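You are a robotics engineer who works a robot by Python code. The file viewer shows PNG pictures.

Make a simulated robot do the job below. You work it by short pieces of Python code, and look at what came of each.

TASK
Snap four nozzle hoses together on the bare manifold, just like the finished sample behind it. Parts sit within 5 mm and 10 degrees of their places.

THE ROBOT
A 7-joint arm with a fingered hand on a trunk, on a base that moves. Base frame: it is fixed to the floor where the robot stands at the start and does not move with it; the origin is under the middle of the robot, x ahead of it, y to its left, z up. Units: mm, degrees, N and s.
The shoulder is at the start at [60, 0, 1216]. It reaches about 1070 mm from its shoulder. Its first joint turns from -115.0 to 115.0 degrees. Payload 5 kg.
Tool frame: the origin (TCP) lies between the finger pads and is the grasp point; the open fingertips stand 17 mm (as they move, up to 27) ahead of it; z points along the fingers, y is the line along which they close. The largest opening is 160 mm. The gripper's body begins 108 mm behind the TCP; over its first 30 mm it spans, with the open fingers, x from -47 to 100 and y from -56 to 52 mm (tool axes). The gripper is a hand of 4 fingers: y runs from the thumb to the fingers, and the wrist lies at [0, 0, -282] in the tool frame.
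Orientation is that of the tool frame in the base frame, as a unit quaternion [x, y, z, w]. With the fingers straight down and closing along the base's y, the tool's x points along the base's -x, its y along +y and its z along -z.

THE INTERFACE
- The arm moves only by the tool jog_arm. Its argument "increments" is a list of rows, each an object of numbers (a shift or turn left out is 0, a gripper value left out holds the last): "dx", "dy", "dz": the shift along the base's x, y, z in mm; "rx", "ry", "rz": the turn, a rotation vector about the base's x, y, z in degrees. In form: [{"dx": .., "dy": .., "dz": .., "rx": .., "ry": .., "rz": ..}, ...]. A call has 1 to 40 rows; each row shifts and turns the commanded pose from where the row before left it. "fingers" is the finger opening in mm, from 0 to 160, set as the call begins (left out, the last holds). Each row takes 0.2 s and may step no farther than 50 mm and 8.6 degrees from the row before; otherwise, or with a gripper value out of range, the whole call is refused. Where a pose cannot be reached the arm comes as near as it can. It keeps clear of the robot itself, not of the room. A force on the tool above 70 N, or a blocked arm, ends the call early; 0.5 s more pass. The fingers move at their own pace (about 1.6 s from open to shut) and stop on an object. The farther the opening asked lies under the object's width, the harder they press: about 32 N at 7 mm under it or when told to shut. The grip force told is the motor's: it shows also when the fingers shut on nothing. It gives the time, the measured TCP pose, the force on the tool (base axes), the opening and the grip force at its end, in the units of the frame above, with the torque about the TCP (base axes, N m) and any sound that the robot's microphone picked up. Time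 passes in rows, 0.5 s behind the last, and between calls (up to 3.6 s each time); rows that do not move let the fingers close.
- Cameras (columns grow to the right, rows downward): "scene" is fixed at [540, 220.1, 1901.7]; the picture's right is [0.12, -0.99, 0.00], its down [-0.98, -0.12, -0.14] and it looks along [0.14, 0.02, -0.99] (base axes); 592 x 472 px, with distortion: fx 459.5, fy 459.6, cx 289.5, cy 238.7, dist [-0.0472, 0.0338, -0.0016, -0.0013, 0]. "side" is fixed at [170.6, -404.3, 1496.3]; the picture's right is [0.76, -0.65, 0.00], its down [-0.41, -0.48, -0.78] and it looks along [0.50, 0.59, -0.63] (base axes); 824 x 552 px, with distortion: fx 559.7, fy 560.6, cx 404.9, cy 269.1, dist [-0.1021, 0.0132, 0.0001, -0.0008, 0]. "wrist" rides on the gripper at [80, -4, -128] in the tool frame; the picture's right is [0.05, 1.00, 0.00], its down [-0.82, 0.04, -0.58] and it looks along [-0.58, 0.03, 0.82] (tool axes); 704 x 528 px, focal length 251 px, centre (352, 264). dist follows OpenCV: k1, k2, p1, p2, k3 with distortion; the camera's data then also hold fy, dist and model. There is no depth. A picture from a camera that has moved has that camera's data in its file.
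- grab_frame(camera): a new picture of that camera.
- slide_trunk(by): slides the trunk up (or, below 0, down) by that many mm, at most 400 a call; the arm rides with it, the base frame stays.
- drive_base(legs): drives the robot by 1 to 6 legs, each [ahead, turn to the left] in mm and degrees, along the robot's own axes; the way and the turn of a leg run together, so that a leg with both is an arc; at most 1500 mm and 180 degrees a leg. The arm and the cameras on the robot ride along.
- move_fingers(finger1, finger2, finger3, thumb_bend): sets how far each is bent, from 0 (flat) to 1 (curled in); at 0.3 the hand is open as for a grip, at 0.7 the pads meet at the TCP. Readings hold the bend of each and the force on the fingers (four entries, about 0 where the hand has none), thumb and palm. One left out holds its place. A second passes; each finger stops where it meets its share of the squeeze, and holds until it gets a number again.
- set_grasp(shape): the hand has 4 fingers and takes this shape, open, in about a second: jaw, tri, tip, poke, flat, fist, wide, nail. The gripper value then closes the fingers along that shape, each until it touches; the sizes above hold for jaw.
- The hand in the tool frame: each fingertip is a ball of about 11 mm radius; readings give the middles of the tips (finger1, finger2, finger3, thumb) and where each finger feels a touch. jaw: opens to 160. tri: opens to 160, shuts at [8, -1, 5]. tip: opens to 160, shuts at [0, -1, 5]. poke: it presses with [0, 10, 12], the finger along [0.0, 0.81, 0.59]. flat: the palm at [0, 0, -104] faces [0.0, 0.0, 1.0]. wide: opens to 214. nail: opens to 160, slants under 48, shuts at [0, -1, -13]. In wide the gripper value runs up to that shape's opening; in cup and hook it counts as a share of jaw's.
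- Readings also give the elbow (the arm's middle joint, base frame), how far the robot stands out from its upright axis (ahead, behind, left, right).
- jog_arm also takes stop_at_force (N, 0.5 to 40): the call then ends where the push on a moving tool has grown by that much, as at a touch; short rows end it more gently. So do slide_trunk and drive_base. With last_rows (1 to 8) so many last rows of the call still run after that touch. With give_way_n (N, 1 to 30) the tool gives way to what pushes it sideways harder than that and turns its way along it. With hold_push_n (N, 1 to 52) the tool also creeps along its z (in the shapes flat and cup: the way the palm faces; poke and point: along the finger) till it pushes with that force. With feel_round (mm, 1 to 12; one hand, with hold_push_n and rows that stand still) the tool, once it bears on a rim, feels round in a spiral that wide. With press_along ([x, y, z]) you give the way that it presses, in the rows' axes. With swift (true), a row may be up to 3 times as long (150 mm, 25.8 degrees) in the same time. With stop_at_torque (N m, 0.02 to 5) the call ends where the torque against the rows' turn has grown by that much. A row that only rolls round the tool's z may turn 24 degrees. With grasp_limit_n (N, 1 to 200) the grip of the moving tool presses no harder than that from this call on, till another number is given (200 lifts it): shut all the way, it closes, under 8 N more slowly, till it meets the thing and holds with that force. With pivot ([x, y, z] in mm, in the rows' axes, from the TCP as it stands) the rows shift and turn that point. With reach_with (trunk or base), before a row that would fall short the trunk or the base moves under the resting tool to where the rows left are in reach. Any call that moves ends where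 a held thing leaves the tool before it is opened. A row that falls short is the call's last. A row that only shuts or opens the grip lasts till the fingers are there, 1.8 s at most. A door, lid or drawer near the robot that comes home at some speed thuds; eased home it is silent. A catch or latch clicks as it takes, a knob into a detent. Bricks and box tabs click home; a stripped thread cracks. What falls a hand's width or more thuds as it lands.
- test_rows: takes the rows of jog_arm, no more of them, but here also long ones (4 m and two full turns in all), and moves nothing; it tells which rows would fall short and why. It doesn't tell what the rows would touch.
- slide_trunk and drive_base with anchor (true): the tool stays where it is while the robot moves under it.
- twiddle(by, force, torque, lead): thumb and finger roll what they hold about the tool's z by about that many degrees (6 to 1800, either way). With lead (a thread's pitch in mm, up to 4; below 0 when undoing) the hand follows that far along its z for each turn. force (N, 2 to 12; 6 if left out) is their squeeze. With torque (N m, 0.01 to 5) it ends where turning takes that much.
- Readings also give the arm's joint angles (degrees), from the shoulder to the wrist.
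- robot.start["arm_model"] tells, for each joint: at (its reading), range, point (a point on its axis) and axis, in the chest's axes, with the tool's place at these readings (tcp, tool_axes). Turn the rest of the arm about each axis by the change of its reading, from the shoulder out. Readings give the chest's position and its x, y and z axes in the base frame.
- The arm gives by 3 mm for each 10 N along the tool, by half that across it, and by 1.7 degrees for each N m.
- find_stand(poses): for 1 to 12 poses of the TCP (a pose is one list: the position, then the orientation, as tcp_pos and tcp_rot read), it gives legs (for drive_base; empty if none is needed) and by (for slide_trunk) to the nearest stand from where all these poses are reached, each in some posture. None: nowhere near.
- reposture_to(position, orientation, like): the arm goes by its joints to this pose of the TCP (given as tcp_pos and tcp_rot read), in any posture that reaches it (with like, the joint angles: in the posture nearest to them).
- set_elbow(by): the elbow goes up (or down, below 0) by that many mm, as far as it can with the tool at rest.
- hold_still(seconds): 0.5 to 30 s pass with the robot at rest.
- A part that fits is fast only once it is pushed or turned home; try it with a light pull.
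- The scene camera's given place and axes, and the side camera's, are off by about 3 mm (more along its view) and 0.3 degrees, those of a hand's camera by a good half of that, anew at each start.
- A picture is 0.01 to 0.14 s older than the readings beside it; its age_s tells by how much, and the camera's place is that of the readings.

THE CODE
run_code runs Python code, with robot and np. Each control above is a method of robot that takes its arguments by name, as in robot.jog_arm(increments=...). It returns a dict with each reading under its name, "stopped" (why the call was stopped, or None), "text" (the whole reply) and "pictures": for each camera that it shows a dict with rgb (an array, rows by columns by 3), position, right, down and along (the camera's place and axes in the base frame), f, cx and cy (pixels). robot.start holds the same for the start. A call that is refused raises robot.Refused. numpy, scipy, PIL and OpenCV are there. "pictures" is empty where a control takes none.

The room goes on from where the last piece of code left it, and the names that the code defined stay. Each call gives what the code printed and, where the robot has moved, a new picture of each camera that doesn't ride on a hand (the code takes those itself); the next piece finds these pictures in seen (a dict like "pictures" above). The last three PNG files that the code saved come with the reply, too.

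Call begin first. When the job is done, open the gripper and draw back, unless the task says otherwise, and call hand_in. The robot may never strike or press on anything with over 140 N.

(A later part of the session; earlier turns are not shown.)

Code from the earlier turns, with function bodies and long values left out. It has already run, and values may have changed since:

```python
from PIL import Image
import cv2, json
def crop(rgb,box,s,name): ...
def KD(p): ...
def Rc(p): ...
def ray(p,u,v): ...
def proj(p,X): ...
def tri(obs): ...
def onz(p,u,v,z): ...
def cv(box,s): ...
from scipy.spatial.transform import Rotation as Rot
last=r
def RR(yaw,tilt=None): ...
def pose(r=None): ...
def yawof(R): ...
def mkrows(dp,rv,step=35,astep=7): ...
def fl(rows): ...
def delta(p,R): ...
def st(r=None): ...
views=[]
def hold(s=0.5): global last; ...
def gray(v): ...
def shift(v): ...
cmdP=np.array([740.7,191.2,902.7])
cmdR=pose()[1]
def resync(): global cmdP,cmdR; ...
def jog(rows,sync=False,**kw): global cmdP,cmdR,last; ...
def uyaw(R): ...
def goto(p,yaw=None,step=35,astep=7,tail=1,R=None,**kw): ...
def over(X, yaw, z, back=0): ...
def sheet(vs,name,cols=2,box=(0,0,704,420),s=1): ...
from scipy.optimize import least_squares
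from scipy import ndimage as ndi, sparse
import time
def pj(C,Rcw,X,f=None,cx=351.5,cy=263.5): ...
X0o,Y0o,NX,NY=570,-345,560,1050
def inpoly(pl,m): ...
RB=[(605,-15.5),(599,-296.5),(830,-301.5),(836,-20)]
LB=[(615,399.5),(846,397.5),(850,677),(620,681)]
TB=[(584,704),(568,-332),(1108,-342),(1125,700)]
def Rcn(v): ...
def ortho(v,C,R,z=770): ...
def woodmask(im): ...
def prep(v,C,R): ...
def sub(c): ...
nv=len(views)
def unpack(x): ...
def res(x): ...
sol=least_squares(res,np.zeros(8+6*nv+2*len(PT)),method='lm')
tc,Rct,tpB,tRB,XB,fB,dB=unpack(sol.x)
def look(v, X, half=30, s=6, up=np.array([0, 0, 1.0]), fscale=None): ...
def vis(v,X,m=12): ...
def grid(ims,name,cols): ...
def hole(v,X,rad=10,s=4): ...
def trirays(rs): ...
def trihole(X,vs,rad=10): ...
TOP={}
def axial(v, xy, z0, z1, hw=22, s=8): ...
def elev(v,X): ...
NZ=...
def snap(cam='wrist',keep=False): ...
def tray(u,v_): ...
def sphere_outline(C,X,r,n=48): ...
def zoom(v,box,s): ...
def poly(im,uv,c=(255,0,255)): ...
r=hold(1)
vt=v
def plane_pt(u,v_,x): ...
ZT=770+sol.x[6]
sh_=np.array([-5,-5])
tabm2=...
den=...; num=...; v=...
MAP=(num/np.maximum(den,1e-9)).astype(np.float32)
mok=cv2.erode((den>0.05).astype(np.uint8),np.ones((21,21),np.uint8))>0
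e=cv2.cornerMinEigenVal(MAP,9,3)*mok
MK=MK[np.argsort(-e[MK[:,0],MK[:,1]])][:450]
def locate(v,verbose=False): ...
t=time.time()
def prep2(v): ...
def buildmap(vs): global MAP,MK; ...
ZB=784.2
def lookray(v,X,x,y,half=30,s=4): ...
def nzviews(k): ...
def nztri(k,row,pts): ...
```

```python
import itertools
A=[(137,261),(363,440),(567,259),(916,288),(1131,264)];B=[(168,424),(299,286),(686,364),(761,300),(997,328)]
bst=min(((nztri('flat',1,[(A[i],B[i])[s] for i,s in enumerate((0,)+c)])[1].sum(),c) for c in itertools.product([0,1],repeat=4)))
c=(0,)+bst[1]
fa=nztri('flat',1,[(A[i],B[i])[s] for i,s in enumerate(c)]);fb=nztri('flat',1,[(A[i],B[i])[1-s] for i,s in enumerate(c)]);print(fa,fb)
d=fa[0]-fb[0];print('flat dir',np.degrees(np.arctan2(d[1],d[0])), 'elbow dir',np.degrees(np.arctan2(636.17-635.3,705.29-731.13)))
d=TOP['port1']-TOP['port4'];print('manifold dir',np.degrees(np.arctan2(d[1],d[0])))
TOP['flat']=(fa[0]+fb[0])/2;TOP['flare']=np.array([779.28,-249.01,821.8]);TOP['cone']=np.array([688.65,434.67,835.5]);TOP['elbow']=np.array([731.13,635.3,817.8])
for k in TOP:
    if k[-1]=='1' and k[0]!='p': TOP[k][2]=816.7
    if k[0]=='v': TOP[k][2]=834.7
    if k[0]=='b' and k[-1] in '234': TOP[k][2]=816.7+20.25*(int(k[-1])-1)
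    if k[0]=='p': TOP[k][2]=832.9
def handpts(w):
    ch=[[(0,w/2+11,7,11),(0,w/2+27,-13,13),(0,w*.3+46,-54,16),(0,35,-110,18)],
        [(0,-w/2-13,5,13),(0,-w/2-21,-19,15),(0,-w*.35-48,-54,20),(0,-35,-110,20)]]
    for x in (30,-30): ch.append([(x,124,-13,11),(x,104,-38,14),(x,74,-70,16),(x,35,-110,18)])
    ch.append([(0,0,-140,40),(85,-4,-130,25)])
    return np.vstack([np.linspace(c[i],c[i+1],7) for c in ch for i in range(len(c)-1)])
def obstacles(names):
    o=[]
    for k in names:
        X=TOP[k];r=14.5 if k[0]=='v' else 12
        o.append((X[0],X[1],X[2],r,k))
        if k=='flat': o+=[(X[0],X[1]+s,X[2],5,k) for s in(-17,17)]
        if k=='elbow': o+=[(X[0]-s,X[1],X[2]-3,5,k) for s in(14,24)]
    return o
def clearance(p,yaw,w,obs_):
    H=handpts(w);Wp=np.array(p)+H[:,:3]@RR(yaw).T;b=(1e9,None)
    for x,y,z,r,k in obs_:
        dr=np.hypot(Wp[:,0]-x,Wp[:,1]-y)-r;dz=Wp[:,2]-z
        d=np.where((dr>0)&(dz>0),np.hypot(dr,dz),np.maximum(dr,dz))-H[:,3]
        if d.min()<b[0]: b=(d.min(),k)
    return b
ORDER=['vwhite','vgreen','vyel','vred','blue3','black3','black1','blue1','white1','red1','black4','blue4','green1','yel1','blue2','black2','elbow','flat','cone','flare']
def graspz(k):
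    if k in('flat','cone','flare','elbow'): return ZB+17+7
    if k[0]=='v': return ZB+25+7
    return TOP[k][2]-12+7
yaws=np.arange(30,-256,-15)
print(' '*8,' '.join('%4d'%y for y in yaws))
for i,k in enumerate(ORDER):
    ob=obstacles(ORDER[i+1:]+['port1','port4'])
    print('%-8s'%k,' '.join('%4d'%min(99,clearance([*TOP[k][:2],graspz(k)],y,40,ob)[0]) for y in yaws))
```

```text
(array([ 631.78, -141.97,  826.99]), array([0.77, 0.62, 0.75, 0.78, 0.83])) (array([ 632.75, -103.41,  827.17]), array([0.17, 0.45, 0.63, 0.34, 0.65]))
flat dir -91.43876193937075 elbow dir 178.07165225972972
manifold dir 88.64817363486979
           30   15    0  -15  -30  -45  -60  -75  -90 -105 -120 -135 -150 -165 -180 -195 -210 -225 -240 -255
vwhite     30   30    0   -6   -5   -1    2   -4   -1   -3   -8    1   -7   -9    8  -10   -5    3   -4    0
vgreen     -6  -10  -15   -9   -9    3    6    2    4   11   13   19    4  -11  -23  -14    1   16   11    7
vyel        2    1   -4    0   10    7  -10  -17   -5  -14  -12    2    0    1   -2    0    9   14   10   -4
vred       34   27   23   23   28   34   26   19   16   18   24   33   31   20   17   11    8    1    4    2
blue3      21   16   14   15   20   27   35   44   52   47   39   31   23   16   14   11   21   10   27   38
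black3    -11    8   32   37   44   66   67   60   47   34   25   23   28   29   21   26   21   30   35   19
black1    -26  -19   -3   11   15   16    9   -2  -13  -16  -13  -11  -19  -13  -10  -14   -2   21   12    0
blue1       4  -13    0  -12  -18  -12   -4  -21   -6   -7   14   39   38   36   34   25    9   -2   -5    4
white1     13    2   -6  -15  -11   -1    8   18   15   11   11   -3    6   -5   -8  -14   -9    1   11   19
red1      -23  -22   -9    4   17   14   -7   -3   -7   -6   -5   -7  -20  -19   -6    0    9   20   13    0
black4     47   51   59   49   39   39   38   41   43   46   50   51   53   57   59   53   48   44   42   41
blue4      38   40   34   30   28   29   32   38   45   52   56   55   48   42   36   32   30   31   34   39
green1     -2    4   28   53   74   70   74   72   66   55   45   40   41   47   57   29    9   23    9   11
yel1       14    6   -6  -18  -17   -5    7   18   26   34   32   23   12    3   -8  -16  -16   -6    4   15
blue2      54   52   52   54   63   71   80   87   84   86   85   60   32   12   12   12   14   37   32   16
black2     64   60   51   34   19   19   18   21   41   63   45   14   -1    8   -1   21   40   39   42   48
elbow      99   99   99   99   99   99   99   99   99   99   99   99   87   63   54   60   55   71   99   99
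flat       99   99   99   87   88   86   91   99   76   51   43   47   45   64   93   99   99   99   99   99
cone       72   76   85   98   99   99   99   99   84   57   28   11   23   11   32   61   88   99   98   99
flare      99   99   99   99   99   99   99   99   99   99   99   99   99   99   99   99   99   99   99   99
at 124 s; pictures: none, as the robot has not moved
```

```python
PITCH=20.25;RB_=8.35;RS=11.65
def ballprof(zc):
    a=np.radians(np.linspace(-38,48,18));return [(RB_*np.cos(t),zc+RB_*np.sin(t)) for t in a]
def prof(k):
    if k[0]=='v': p=[(0,0),(10.4,0),(RS,1.6),(RS,17.5),(14.2,17.5),(14.2,32.3),(7.5,32.3),(7.5,35),(6.6,36)]+ballprof(44.3)
    elif k[0]=='p': p=[(0,0),(6.6,0),(6.6,4)]+ballprof(10)
    elif k=='cone': p=[(0,0),(10.4,0),(RS,1.6),(RS,11),(8,16.5),(2,51.3)]
    elif k=='flare': p=[(0,0),(10.4,0),(RS,1.6),(RS,11),(7,17.5),(7,22),(11.5,37.6)]
    elif k=='elbow': p=[(0,0),(10.4,0),(RS,1.6),(RS,11),(7,17.5),(7,32),(5.5,33.6)]
    elif k=='flat': p=[(0,0),(10.4,0),(RS,1.6),(RS,11),(7,17.5)]
    else:
        n=int(k[-1]);p=[(0,0)]
        for i in range(n):
            z=i*PITCH;p+=[(10.4,z),(RS,z+1.6),(RS,z+11),(6.6,z+18.6),(6.6,z+PITCH-0.01)]
        p=p[:-1]+ballprof((n-1)*PITCH+26.3)
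    p.append((0,p[-1][1]));return np.array(p,float)
def height(k): return prof(k)[-1,1]
_S={}
def samples(k):
    if k in _S: return _S[k]
    p=prof(k);d=np.diff(p,axis=0);ang=np.arctan2(-d[:,0],d[:,1]);o=[]
    for i in range(len(d)):
        L=np.linalg.norm(d[i])
        for t in (np.arange(int(np.ceil(L)))+.5)/np.ceil(L): o.append((*(p[i]+t*d[i]),ang[i]))
        if i+1<len(d) and ang[i+1]>ang[i]:
            n=int(np.ceil(np.degrees(ang[i+1]-ang[i])/1.0))
            for t in (np.arange(n)+.5)/n: o.append((*p[i+1],ang[i]+t*(ang[i+1]-ang[i])))
    zz=np.arange(-1,p[-1,1]+1,0.1);rr=np.interp(zz,p[1:-1,1]+np.arange(len(p)-2)*1e-6,p[1:-1,0],left=-1,right=-1)
    _S[k]=(np.array(o),zz,rr);return _S[k]
def axR(t): return Rot.from_rotvec([-np.radians(t[1]),np.radians(t[0]),0]).as_matrix()   # t: lean toward +x,+y in degrees
def silh(k,C,B,t):
    # outer outline points and normals in the part's frame
    o,zz,rr=samples(k);A=axR(t);c=A.T@(C-B);rho=np.hypot(c[0],c[1]);ph0=np.arctan2(c[1],c[0])
    r,z,a=o.T;nr,nz=np.cos(a),np.sin(a)
    cs=(nr*r+nz*(z-c[2]))/np.maximum(nr*rho,1e-9);ok=np.abs(cs)<=1
    X=[];N=[]
    for s in(1,-1):
        ph=ph0+s*np.arccos(cs[ok]);X.append(np.c_[r[ok]*np.cos(ph),r[ok]*np.sin(ph),z[ok]]);N.append(np.c_[nr[ok]*np.cos(ph),nr[ok]*np.sin(ph),nz[ok]])
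    X=np.vstack(X);N=np.vstack(N)
    d=c-X;d/=np.linalg.norm(d,axis=1,keepdims=True);s=np.arange(-60,60,0.7)
    Q=(X+N*0.25)[:,None]+s[None,:,None]*d[:,None]
    hit=(np.hypot(Q[...,0],Q[...,1])<np.interp(Q[...,2],zz,rr,left=-1,right=-1)).any(1)
    X,N=X[~hit],N[~hit]
    _,i=np.unique(np.round(X/0.9),axis=0,return_index=True)
    return X[i],N[i]
def fingerocc(v,Xw,marg=1.5):
    # True where the line of sight to Xw (or its background) meets the pinching fingers
    if 'tips' not in v: return np.zeros(len(Xw),bool)
    f2,th=v['tips'][1],v['tips'][3]
    sp=np.vstack([np.linspace([0,f2[1],7,11],[0,f2[1]+16,-13,14],5),np.linspace([0,th[1],6,13],[0,th[1]-8,-19,17],5),np.linspace([0,f2[1]+16,-13,14],[0,55,-54,17],5),np.linspace([0,th[1]-8,-19,17],[0,-58,-54,21],5)])
    S_=v['tpB']+sp[:,:3]@v['tRB'].T-v['C'];d=Xw-v['C'];d/=np.linalg.norm(d,axis=1,keepdims=True)
    dist=np.linalg.norm(np.cross(d[:,None],S_[None]),axis=-1)
    return (dist<sp[:,3]+marg).any(1)
def edges(v,k,B,t,rng,zr=None,bore=True):
    X,N=silh(k,v['C'],B,t);isb=np.zeros(len(X),bool)
    if bore and k not in NZ:
        ph=np.linspace(0,2*np.pi,20,endpoint=False);e=np.c_[np.cos(ph),np.sin(ph),0*ph]
        X=np.vstack([X,e*3.6+[0,0,height(k)]]);N=np.vstack([N,e]);isb=np.r_[isb,np.ones(20,bool)]
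    A=axR(t);Xw=B+X@A.T;keep=~fingerocc(v,Xw)
    if zr is not None: keep&=(X[:,2]>=zr[0])&(X[:,2]<=zr[1])
    X,N,Xw,isb=X[keep],N[keep],Xw[keep],isb[keep]
    if len(X)==0: return X,np.zeros((0,2)),np.zeros((0,2)),np.zeros(0)
    u=pj(v['C'],v['R'],Xw);n=pj(v['C'],v['R'],Xw+N@A.T*0.1)-u
    dv=Xw-v['C'];tg=np.cross(N@A.T,dv);tg[isb]=np.cross(N[isb]@A.T,A[:,2]);tg/=np.linalg.norm(tg,axis=1,keepdims=True)
    tu=pj(v['C'],v['R'],Xw+tg*0.1)-u;n2=np.c_[tu[:,1],-tu[:,0]];n2/=np.linalg.norm(n2,axis=1,keepdims=True);n=n2*np.sign((n2*n).sum(1))[:,None]
    if 'fl' not in v: v['fl']=cv2.GaussianBlur(v['rgb'].astype(np.float32),(0,0),0.6)
    s=np.arange(-rng-.5,rng+.51,0.125);q=(u[:,None]+s[None,:,None]*n[:,None]).astype(np.float32)
    pr=cv2.remap(v['fl'],q[...,0],q[...,1],cv2.INTER_CUBIC)
    df=pr[:,8:]-pr[:,:-8];g=np.linalg.norm(df,axis=-1);g[isb]*=(df[isb].sum(-1)>0);s=s[4:-4]
    j=(g*np.exp(-0.5*(s/rng)**2)).argmax(1);ar=np.arange(len(j))
    for _ in range(4):
        jp=np.minimum(j+1,len(s)-1);jm=np.maximum(j-1,0);j=np.where(g[ar,jp]>g[ar,j],jp,np.where(g[ar,jm]>g[ar,j],jm,j))
    w=np.minimum(g[ar,j]/40,1)*(j>0)*(j<len(s)-1)*(u[:,0]>3)*(u[:,0]<700)*(u[:,1]>3)*(u[:,1]<395)
    return X,u+s[j,None]*n,n,w
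def fit(vs,k,B0,t0=(0,0),sB=(5,5,0.3),sT=0.05,rngs=(5,3,2,1.5),zr=None,pivot=0,extra=None):
    # pivot: height on the part at which the position prior holds
    if isinstance(vs,dict): vs=[vs]
    t0=np.array(t0,float);P0=np.array(B0,float)+axR(t0)[:,2]*pivot;x=np.r_[P0,t0];sB=np.array(sB,float)
    base=lambda x:x[:3]-axR(x[3:])[:,2]*pivot
    for rng in rngs:
        E=[edges(v,k,base(x),x[3:],rng,zr) for v in vs]
        def rs(x):
            A=axR(x[3:]);o=[]
            for v,(X,u,n,w) in zip(vs,E):
                e=((pj(v['C'],v['R'],base(x)+X@A.T)-u)*n).sum(1);sg=max(0.4,rng/4)
                o.append(w*np.sign(e)*np.sqrt(np.log1p((e/sg)**2))*0.7)
            dd=x[:3]-P0
            return np.concatenate(o+[dd/sB if sB.ndim==1 else sB@dd,(x[3:]-t0)/sT])
        s_=least_squares(rs,x,diff_step=None,x_scale=1.0);x=s_.x
    ee=np.concatenate([np.abs(((pj(v['C'],v['R'],base(x)+X@axR(x[3:]).T)-u)*n).sum(1))+9*(w==0) for v,(X,u,n,w) in zip(vs,E)])
    return base(x),x[3:],(int((ee<0.7).sum()),len(ee))
def draw(v,items,ctr,half=40,s=5):
    u=pj(v['C'],v['R'],ctr);hx,hy=(half,half) if np.isscalar(half) else half
    x0=int(np.clip(u[0]-hx,0,704-2*hx));y0=int(np.clip(u[1]-hy,0,528-2*hy))
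    im,f=zoom(v,(x0,y0,x0+2*hx,y0+2*hy),s)
    for k,B,t in items:
        X,N=silh(k,v['C'],np.array(B),t)
        if k not in NZ:
            ph=np.linspace(0,2*np.pi,16);X=np.vstack([X,np.c_[3.6*np.cos(ph),3.6*np.sin(ph),0*ph+height(k)]])
        for q in f(pj(v['C'],v['R'],B+X@axR(t).T)): cv2.circle(im,(int(q[0]*8),int(q[1]*8)),8,(255,0,255),-1,cv2.LINE_AA,3)
    return im
BASE={};ims=[]
for k in TOP:
    B0=np.r_[TOP[k][:2],ZB if k[0]!='p' else 832.9-height(k)]
    vs=[v for v in views[:nv] if vis(v,TOP[k]) and vis(v,B0) and np.linalg.norm(v['C']-TOP[k])<330]
    B,t,q=fit(vs,k,B0,sB=(2,2,2),sT=3,rngs=(2,1.5),zr=(0,12) if k=='flat' else (6,20) if k[0]=='p' else None);print('%-7s'%k,B,B-B0,t,q,len(vs))
    BASE[k]=B0
    if k in ['blue3','vwhite','green1','cone','flare','elbow','port2','black4']:
        v=min(vs,key=lambda v:abs(elev(v,TOP[k])-50)+np.linalg.norm(v['C']-B)/10);ims.append(draw(v,[(k,B,t)],B+[0,0,height(k)/2],35,5))
grid(ims,'a.png',4)
```

```text
port1   [772.72 296.16 816.58] [ 0.32 -0.26 -0.11] [-0.62  1.04] (296, 407) 6
port2   [770.78 221.17 816.77] [-0.02 -0.11  0.08] [-0.11  0.3 ] (555, 703) 9
port3   [768.84 145.81 816.65] [-0.16 -0.38 -0.05] [0.23 1.28] (540, 691) 9
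port4   [767.25  71.32 816.85] [0.16 0.04 0.16] [-0.33 -0.23] (353, 470) 6
vred    [810.94 633.54 784.02] [-0.1   0.28 -0.18] [ 0.37 -0.29] (554, 694) 4
green1  [802.22 547.2  784.06] [-0.02  0.08 -0.14] [-0.29 -0.06] (651, 709) 6
black3  [805.93 422.87 783.94] [-0.11 -0.42 -0.26] [-0.14  0.14] (1104, 1222) 5
blue4   [727.58 494.87 783.16] [-0.04 -0.04 -1.04] [-0.08  0.02] (1364, 1452) 6
black1  [699.   554.18 783.65] [ 0.05  0.11 -0.55] [0.05 0.07] (664, 695) 6
black2  [648.82 567.03 783.69] [-0.18 -0.06 -0.51] [0.15 0.08] (631, 716) 5
vyel    [647.44 496.91 783.38] [ 0.2   0.06 -0.82] [-0.32 -0.1 ] (526, 700) 5
blue3   [794.17 -57.07 784.41] [ 0.01 -0.21  0.21] [-0.16  0.23] (1462, 1581) 7
blue2   [ 792.58 -126.9   784.62] [ 0.29 -0.03  0.42] [-0.24  0.03] (861, 897) 6
yel1    [ 773.27 -175.04  784.76] [0.09 0.14 0.56] [-0.38 -0.26] (649, 712) 6
vwhite  [714.   -55.31 784.76] [ 0.01 -0.29  0.56] [-0.05  0.43] (896, 1124) 7
red1    [ 689.   -143.32  784.62] [ 0.05 -0.18  0.42] [-0.03  0.23] (699, 716) 6
black4  [ 710.72 -195.23  783.87] [-0.1  -0.31 -0.33] [-0.06  0.15] (1366, 1472) 6
vgreen  [ 709.   -265.17  784.56] [-0.03  0.12  0.36] [ 0.12 -0.2 ] (590, 735) 4
white1  [645.34 -66.36 784.98] [-0.5  -0.24  0.78] [0.75 0.43] (447, 573) 5
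blue1   [ 638.27 -245.4   784.54] [-0.14 -0.26  0.34] [0.17 0.38] (635, 725) 5
flat    [ 632.26 -123.22  785.14] [-0.01 -0.53  0.94] [0.28 0.03] (342, 375) 5
flare   [ 779.52 -249.37  783.85] [ 0.24 -0.36 -0.35] [-0.33  0.38] (395, 482) 4
cone    [688.61 434.14 782.96] [-0.04 -0.53 -1.24] [0.1  0.11] (452, 480) 4
elbow   [731.03 635.03 783.88] [-0.1  -0.27 -0.32] [0.71 1.91] (411, 488) 5
at 124 s; pictures: a.png
```

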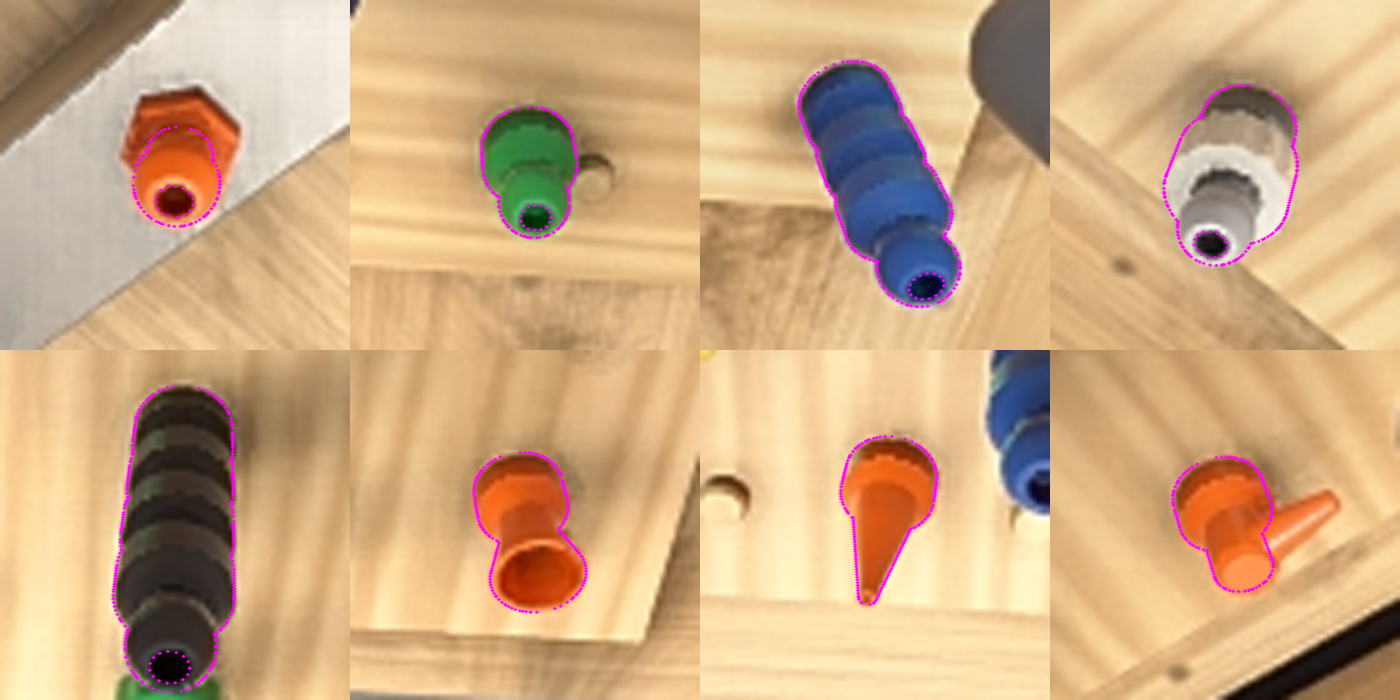

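```python
PITCH=20.05;_S.clear()
for k in BASE:
    if k[0]!='p': BASE[k][2]=783.7 if BASE[k][1]>200 else 784.5
def see(loc=True):
    v=snap()
    if loc: locate(v)
    return v
def intool(v,X): return v['tRB'].T@(np.array(X)-v['tpB'])
YOFF=-0.2   # middle of the gap along tool y
def align_pick(k,zg,tol=0.5,n=4,show=True):
    # bring the part's axis to the middle of the pinch, TCP zg above the part's base
    for i in range(n):
        v=see();B,t,q=fit(v,k,BASE[k],sB=(3,3,0.3),zr=(0,12) if k=='flat' else None)
        want=B+[0,0,zg]-v['tRB'][:,1]*YOFF
        e=want-v['tpB'];print(' align',k,'err',e,q,'nloc',v['nloc'],'dB',B-BASE[k])
        if np.linalg.norm(e[:2])<tol and abs(e[2])<0.8 or i==n-1: break
        if np.linalg.norm(e)>8 or q[0]<0.4*q[1]: print('!! doubtful');break
        goto(cmdP+e*0.9,tail=2)
    if show: Image.fromarray(draw(v,[(k,B,t)],B+[0,0,height(k)/2],(110,80),5)).save('a.png')
    return v,B,e
k='vwhite';zg=50.5
goto([680,150,930],0,fingers=40);goto([*BASE[k][:2],930],20);goto(BASE[k]+[0,0,zg+30],tail=2)
v,B,e=align_pick(k,zg+30,tol=1,n=2)
goto(cmdP-[0,0,30],step=10,tail=2)
v,B,e=align_pick(k,zg);st()
```

```text
align vwhite err [-0.01  1.36  2.28] (142, 159) nloc 72 dB [-0.14  0.01  0.13]
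 align vwhite err [-0.09  0.21 -0.36] (139, 160) nloc 71 dB [-0.06 -0.04  0.16]
 align vwhite err [ 0.52  0.1  -0.24] (154, 173) nloc 47 dB [0.09 0.07 0.18]
 align vwhite err [-0.63 -0.1   0.12] (145, 174) nloc 46 dB [-0.06  0.1   0.19]
 align vwhite err [ 0.27  0.2  -0.96] (144, 173) nloc 44 dB [-0.01  0.15  0.13]
 align vwhite err [0.37 0.21 0.36] (143, 173) nloc 46 dB [0.07 0.14 0.15]
p [713.5 -55.4 834.3] yaw 19.9 z [0.002, 0.002, -1.0] F [-0.05, 0.25, -0.04] T [-0.04, -0.01, -0.03] w 40.8 g 0.0 J [31.5, 46.6, 2.6, 107.9, -12.2, 29.6, -143.1]
at 132 s; pictures: scene, side, a.png
```

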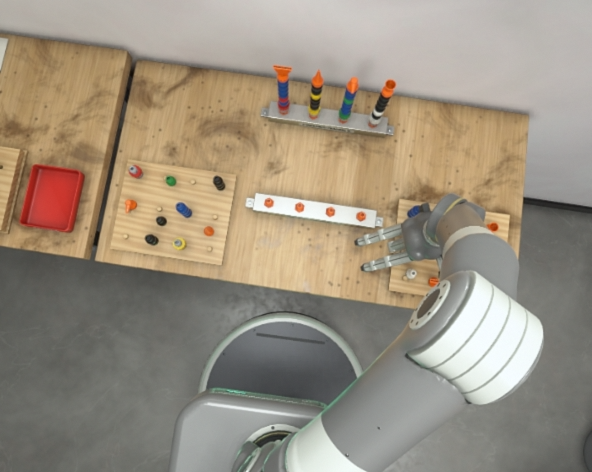

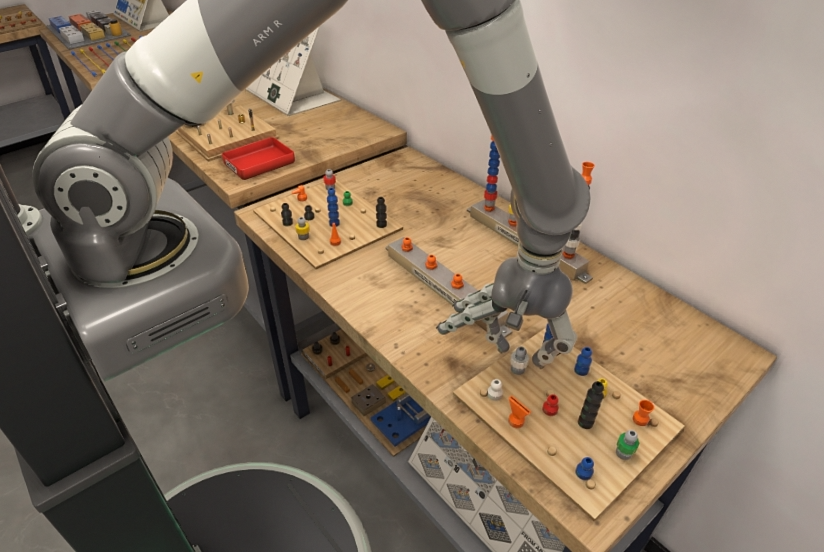

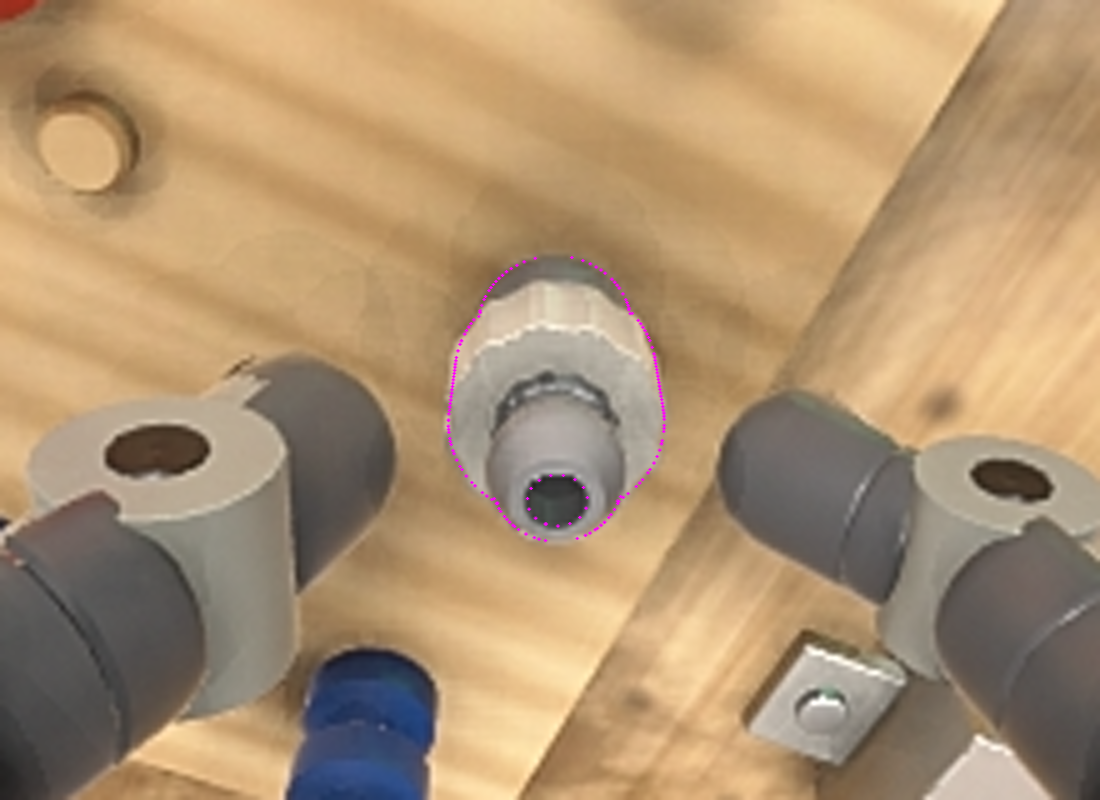

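```python
def inhand(k,B0,t0=(0,0),name=None,sT=5,v=None,sB=(1.5,3,1.5),pivot=None):
    v=v or see()
    B,t,q=fit(v,k,B0,t0,sB=sB,sT=sT,zr=(0,12) if k=='flat' else None,pivot=height(k)-10 if pivot is None else pivot)
    Bt=intool(v,B);at=v['tRB'].T@axR(t)[:,2]
    print(' inhand',k,'B',B,'lean',t,'tool',Bt,'axis(deg)',np.degrees(at[:2]),q)
    if name: Image.fromarray(draw(v,[(k,B,t)],B+[0,0,height(k)/2],(110,80),5)).save(name)
    return v,B,t,Bt,at
def grip(): print(' w',last['width'],'g',last['grasp_force'],'ff',last['finger forces'],'tips',last['fingertips'][1],last['fingertips'][3],'touch',last.get('touch'),'F',last.get('mean force',last['ft_force']))
jog([{}]*10,fingers=0,grasp_limit_n=5);grip()
v,B,t,Bt,at=inhand(k,BASE[k],name='a.png')
```

```text
w 16.0 g 4.7 ff [0.0, 3.7, 0.1, 0.1, 3.8, 0.0] tips [-0.2, 17.1, 6.0] [-0.2, -19.8, 4.0] touch [None, [1.4, 8.8, 6.1], None, [-0.5, -9.0, 3.8]] F [0.08, 0.0, 0.06]
 inhand vwhite B [716.79 -54.8  785.28] lean [-3.04 -0.84] tool [-3.04 -0.8  49.64] axis(deg) [3.18 0.05] (61, 86)
at 136 s; pictures: scene, side, a.png
```

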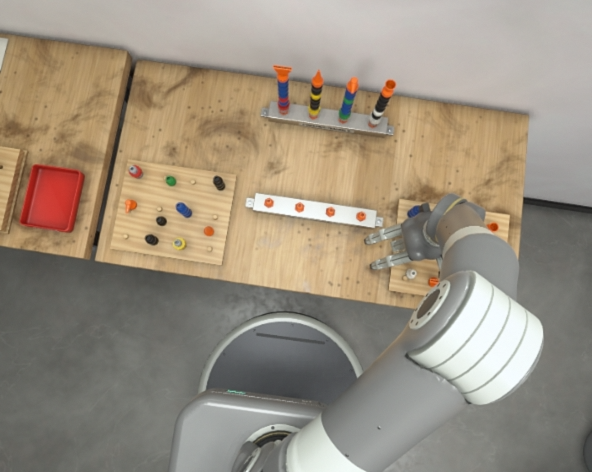

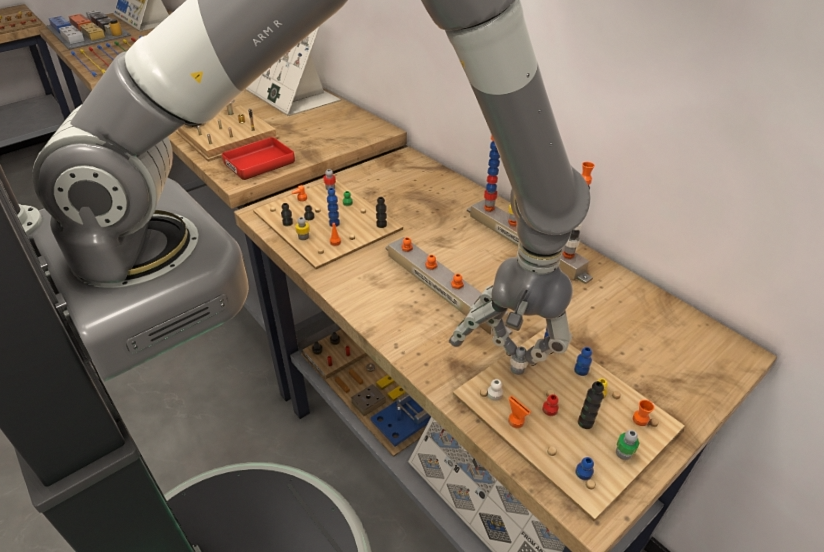

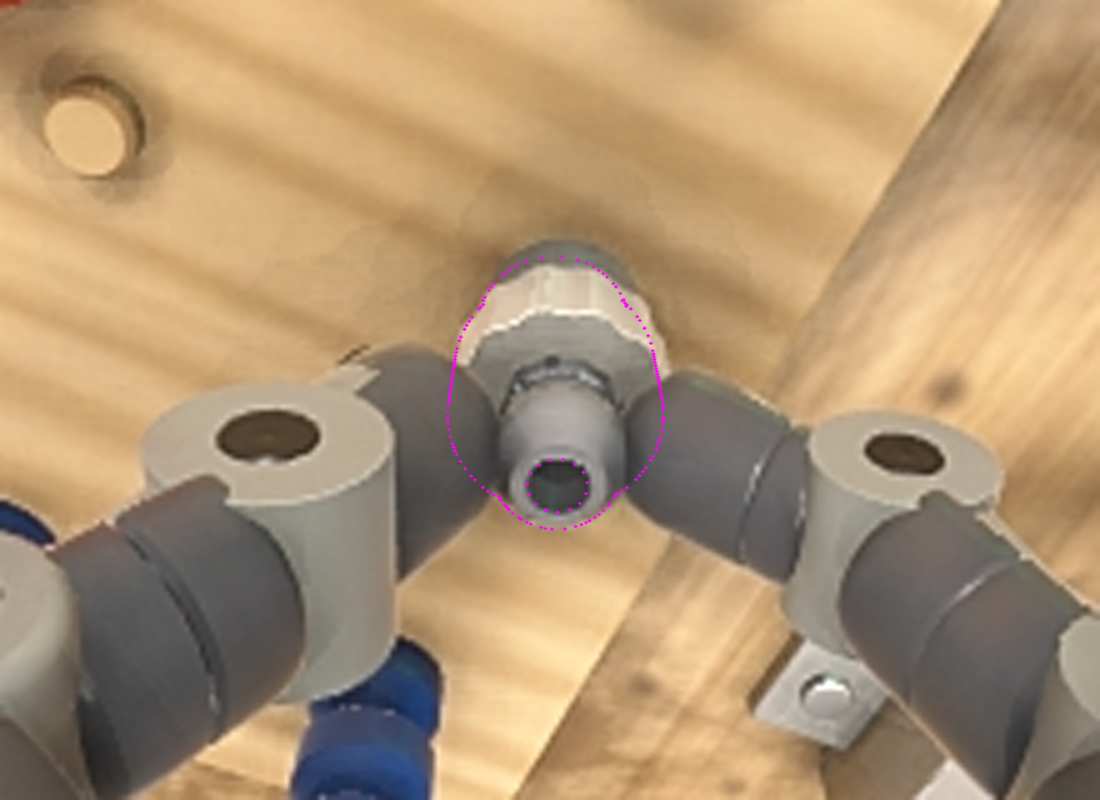

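```python
def inhand(k,B0,t0=(0,0),name=None,sT=5,v=None,sB=(1.0,1.5,1.0),pivot=None,starts=((0,0),(2.5,0),(-2.5,0),(0,2.5),(0,-2.5))):
    v=v or see();pv=height(k)-10 if pivot is None else pivot;t0=np.array(t0,float)
    P0=np.array(B0)+axR(t0)[:,2]*pv;res_=[]
    for d in starts:
        t1=t0+d;B,t,q=fit(v,k,P0-axR(t1)[:,2]*pv,t1,sB=sB,sT=sT,zr=(0,12) if k=='flat' else None,pivot=pv,rngs=(2.5,1.5,1.5))
        res_.append((q[0]/max(q[1],1)-0.01*np.linalg.norm(t-t0),B,t,q))
    _,B,t,q=max(res_,key=lambda a:a[0])
    Bt=intool(v,B);at=v['tRB'].T@axR(t)[:,2]
    print(' inhand',k,'B',B,'lean',t,'tool',Bt,'axis(deg)',np.degrees(at[:2]),q)
    if name: Image.fromarray(draw(v,[(k,B,t)],B+[0,0,height(k)/2],(110,80),5)).save(name)
    return v,B,t,Bt,at
def fromtool(v,Bt,at):
    a=v['tRB']@at;return v['tpB']+v['tRB']@Bt,np.degrees(np.arcsin(a[:2]))
v,B,t,Bt,at=inhand(k,BASE[k])
jog([{}]*8,fingers=0,grasp_limit_n=200);grip()
v,B,t,Bt,at=inhand(k,BASE[k])
goto(cmdP+[0,0,12],step=3,tail=2);grip()
goto(cmdP+[0,0,40],step=10,tail=2);grip()
v=see();v,B,t,Bt,at=inhand(k,*fromtool(v,Bt,at),name='a.png',v=v)
```

```text
inhand vwhite B [713.32 -54.62 785.39] lean [ 0.71 -0.81] tool [ 0.16  0.53 49.54] axis(deg) [-0.36 -1.2 ] (83, 93)
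 w 14.7 g 32.0 ff [0.1, 28.5, 0.1, 0.0, 28.1, 0.0] tips [0.1, 15.4, 6.4] [0.1, -16.8, 1.9] touch [None, [0.7, 10.3, 5.3], None, [-1.7, -8.5, 2.1]] F [0.28, 0.27, 0.03]
 inhand vwhite B [715.53 -56.79 785.36] lean [-1.48  3.8 ] tool [-1.17 -2.29 49.58] axis(deg) [0.13 3.9 ] (64, 79)
 w 14.7 g 31.9 ff [0.0, 28.2, 0.1, 0.1, 28.3, 0.1] tips [0.1, 15.4, 6.4] [0.1, -16.8, 1.9] touch [None, [0.6, 10.1, 5.9], None, [-1.1, -7.8, 1.9]] F [0.02, -0.25, 0.1]
 w 14.7 g 32.4 ff [0.0, 28.2, 0.0, 0.0, 28.3, 0.0] tips [0.1, 15.4, 6.4] [0.1, -16.8, 1.9] touch [None, [1.2, 9.6, 5.7], None, [-1.1, -8.2, 2.5]] F [-0.54, -0.22, 0.07]
 inhand vwhite B [716.21 -56.74 837.95] lean [-1.77  4.91] tool [-1.27 -3.17 49.82] axis(deg) [-0.01  4.94] (64, 78)
at 140 s; pictures: scene, side, a.png
```

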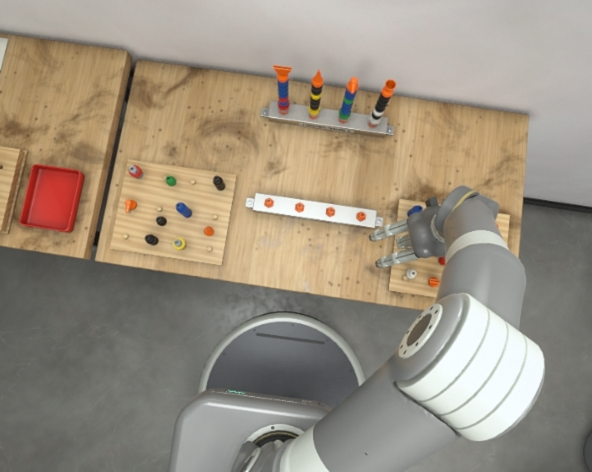

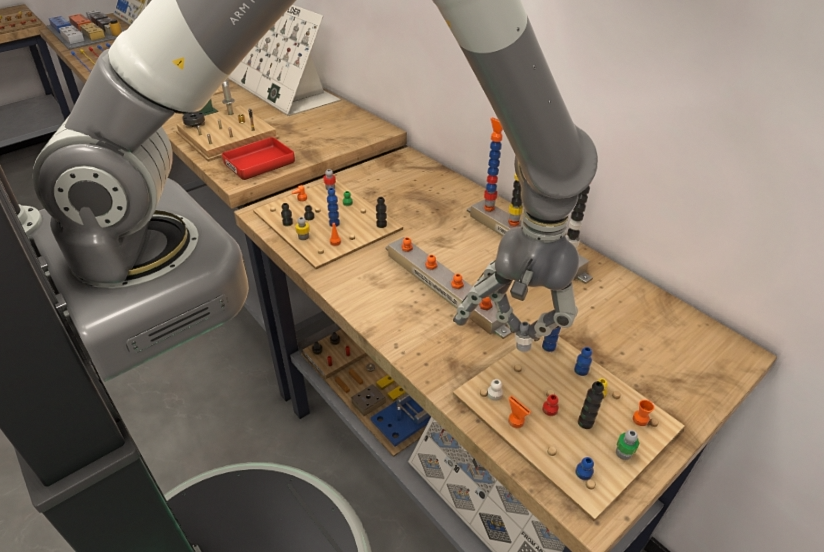

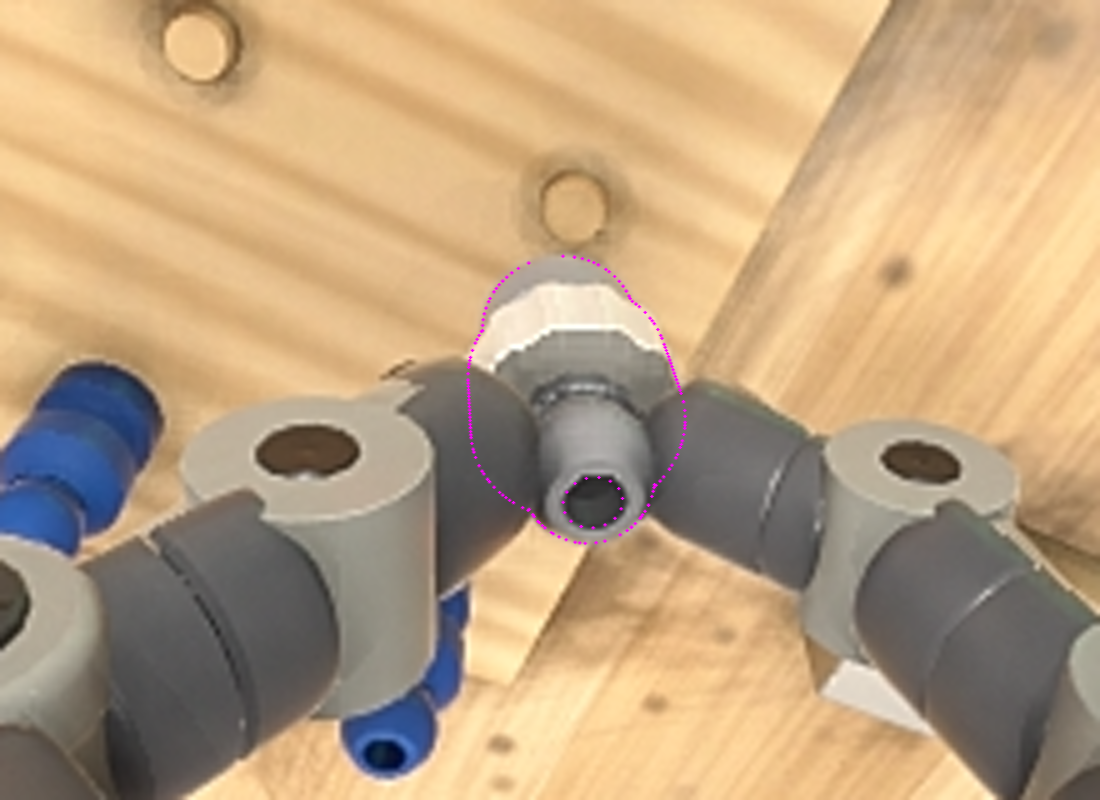

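```python
def Rfor(yaw,at):
    a=RR(yaw)@at;ax=np.cross(a,[0,0,1.]);n=np.linalg.norm(ax)
    return Rot.from_rotvec(ax/max(n,1e-9)*np.arctan2(n,a[2])).as_matrix()@RR(yaw)
BALL={i:TOP['port%d'%i]-[0,0,6.2] for i in (1,2,3,4)}   # centre of each hose's top ball
SEAT=6.25
def hover(k,tgt,yaw,Bt,at,n=4,tol=0.5,name='a.png'):
    for i in range(n):
        v=see();v,B,t,Bt,at=inhand(k,*fromtool(v,Bt,at),v=v,name=name,starts=((0,0),) if i else ((0,0),(2.5,0),(-2.5,0),(0,2.5),(0,-2.5)),sT=3)
        e=tgt-B;print('  hover err',e,'nloc',v['nloc'])
        if (np.linalg.norm(e[:2])<tol and np.linalg.norm(t)<1.0) or i==n-1: break
        dR=axR(t).T if np.linalg.norm(t)>0.7 else np.eye(3)
        newtp=tgt+dR@(v['tpB']-B)
        goto(cmdP+(newtp-v['tpB'])*(1 if np.linalg.norm(e)>1.5 or np.linalg.norm(t)>0.7 else 0.8),yaw,R=dR@cmdR,tail=2)
    return v,B,t,Bt,at
yaw=-90;Rp=Rfor(yaw,at);tgt=BALL[4]+[0,0,12]
goto([*cmdP[:2],950]);goto([*(tgt-Rp@Bt)[:2],950],yaw,R=Rp,step=25);goto(tgt-Rp@Bt+[0,0,10],yaw,R=Rp,step=15,tail=2);grip()
v,B,t,Bt,at=hover(k,tgt,yaw,Bt,at);st()
sv=snap('side');u=proj(sv,tgt+[5,5,15])[0].astype(int);crop(sv['rgb'],(u[0]-60,u[1]-60,u[0]+60,u[1]+50),7,'b.png')
```

```text
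w 14.7 g 31.6 ff [0.1, 28.0, 0.0, 0.1, 28.3, 0.0] tips [0.1, 15.4, 6.4] [-0.5, -17.3, 2.3] touch [None, [0.6, 10.2, 6.9], None, [0.9, -8.4, 2.4]] F [-0.05, -0.32, -0.31]
 inhand vwhite B [767.14  69.18 849.16] lean [-0.57 -0.65] tool [-0.66 -2.98 49.36] axis(deg) [-0.78  4.41] (72, 87)
  hover err [ -0.05   2.11 -10.46] nloc 76
 inhand vwhite B [766.87  72.08 838.87] lean [0.24 0.17] tool [-0.53 -3.15 48.97] axis(deg) [-0.51  4.71] (67, 78)
  hover err [ 0.22 -0.8  -0.17] nloc 78
 inhand vwhite B [767.18  72.22 839.33] lean [0.1  0.31] tool [-0.33 -3.15 48.51] axis(deg) [-0.37  4.59] (72, 81)
  hover err [-0.09 -0.94 -0.63] nloc 77
 inhand vwhite B [767.18  71.44 839.66] lean [0.14 0.39] tool [-0.11 -3.2  48.05] axis(deg) [-0.27  4.67] (67, 79)
  hover err [-0.1  -0.16 -0.96] nloc 69
p [765.9  71.9 887.4] yaw -89.7 z [0.079, -0.011, -0.997] F [0.01, 0.21, -0.45] T [0.0, 0.01, 0.0] w 14.7 g 32.1 J [-1.7, 40.1, -19.0, 113.1, 20.9, 30.8, -46.6]
at 148 s; pictures: scene, side, a.png, b.png
```

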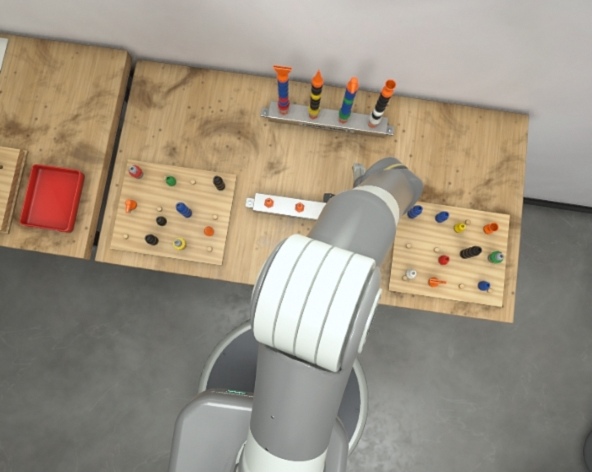

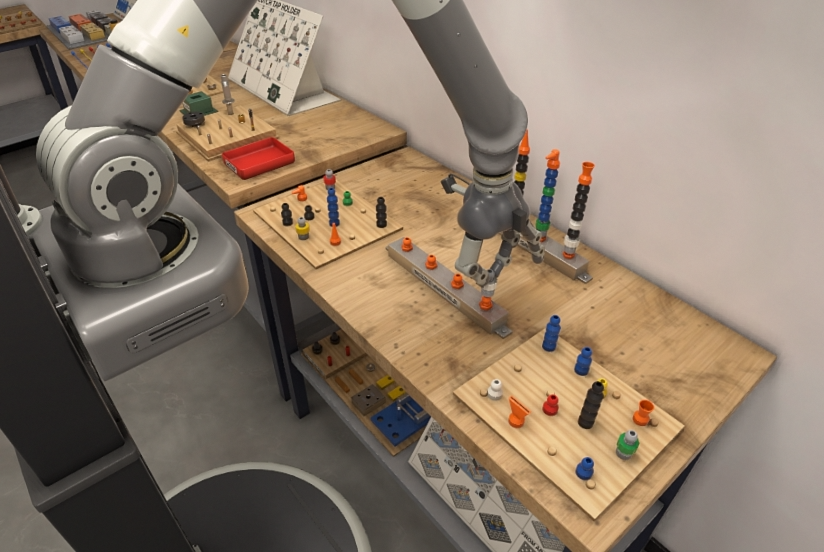

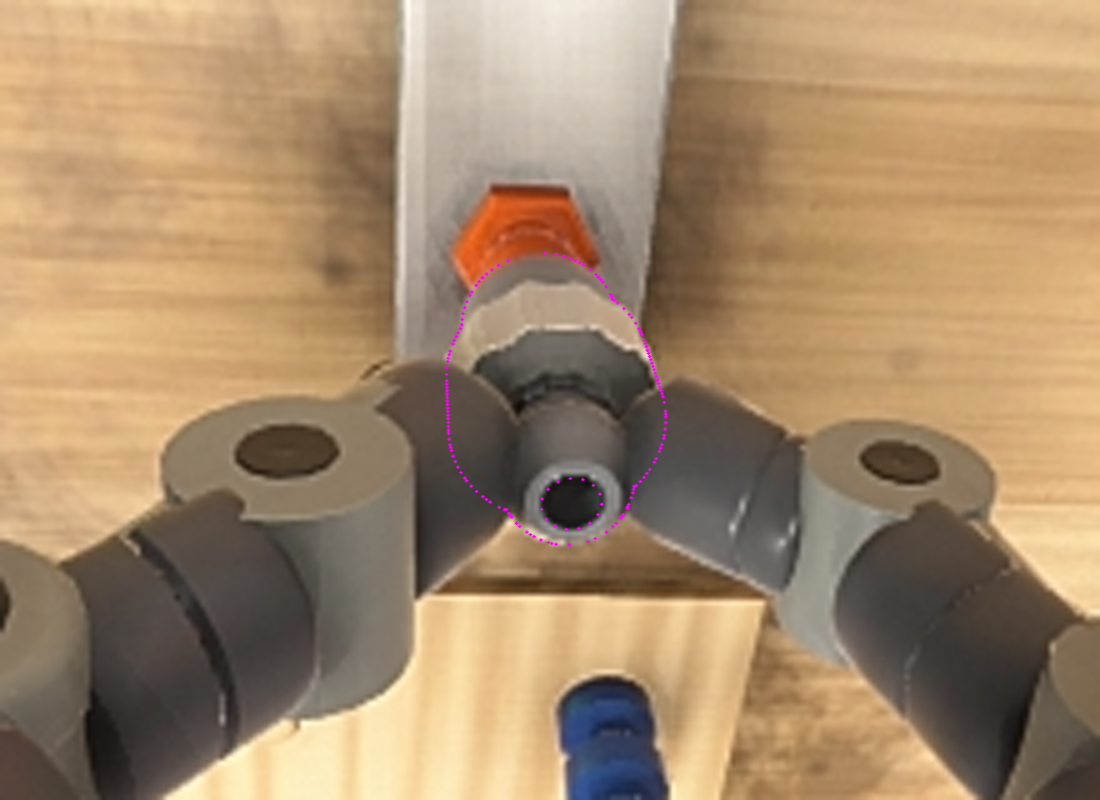

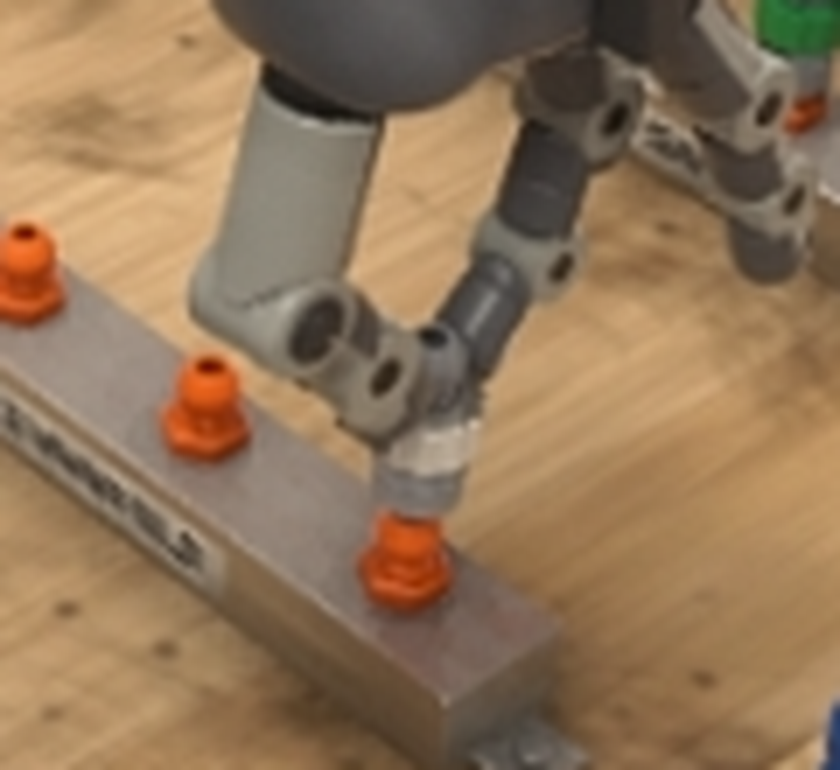

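```python
def sound(r=None):
    r=r or last
    return [l for l in r['text'].split('\n') if any(w in l.lower() for w in('sound','click','heard','thud','crack','snap'))]
Pt=np.array([-1.0,0.55,8.8])   # pivot (10 mm under the top) in the tool frame, from the pick
def track(k,at,name=None,sB=(0.7,1.5,0.7)):
    v=see();pv=height(k)-10
    return inhand(k,*fromtool(v,Pt-at*pv,at),v=v,name=name,starts=((0,0),),sT=3,sB=sB)
v,B,t,Bt,at=track(k,at)
goto(cmdP+[*(tgt-B)[:2]*0.7,-4],R=cmdR,step=2,tail=2)
for i in range(12):
    jog([dict(dz=-1.5),{},{},{}]);f=np.array(last['mean force'])
    print('cmdz %.1f'%cmdP[2],'z',last['tcp_pos'][2],'F',f,'w',last['width'],'g',last['grasp_force'],sound())
    if f[2]>2: v,B,t,Bt,at=track(k,at,'a.png')
    if f[2]>18 or sound() or np.linalg.norm(t)>6: break
grip()
```

```text
inhand vwhite B [767.37  71.   838.8 ] lean [0.09 0.24] tool [-0.56 -3.09 48.95] axis(deg) [-0.42  4.61] (63, 78)
cmdz 882.0 z 882.5 F [-0.06 -0.09 -0.22] w 14.9 g 32.8 []
cmdz 880.5 z 878.8 F [ 0.04 -0.06 -0.33] w 14.9 g 32.8 []
cmdz 879.0 z 878.4 F [ 0.11  0.11 -0.61] w 14.9 g 31.8 []
cmdz 877.5 z 876.7 F [-0.09  0.13 -0.37] w 14.9 g 31.9 []
cmdz 876.0 z 874.8 F [ 0.2  -0.06  0.33] w 14.9 g 31.9 []
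cmdz 874.5 z 874.3 F [0.73 0.29 0.13] w 14.9 g 32.1 []
cmdz 873.0 z 872.9 F [ 0.51 -0.04  0.49] w 14.8 g 32.1 []
cmdz 871.5 z 871.9 F [ 1.05 -0.13  0.39] w 14.6 g 31.7 []
cmdz 870.0 z 869.5 F [ 1.47 -2.31 -1.67] w 14.5 g 31.8 ['heard: snap']
 w 14.5 g 31.8 ff [0.0, 28.7, 0.1, 0.0, 27.0, 0.1] tips [0.1, 15.4, 6.4] [0.1, -17.2, 3.2] touch [None, [1.1, 10.2, 6.6], None, [0.2, -8.4, 2.8]] F [1.47, -2.31, -1.67]
at 158 s; pictures: scene, side
```

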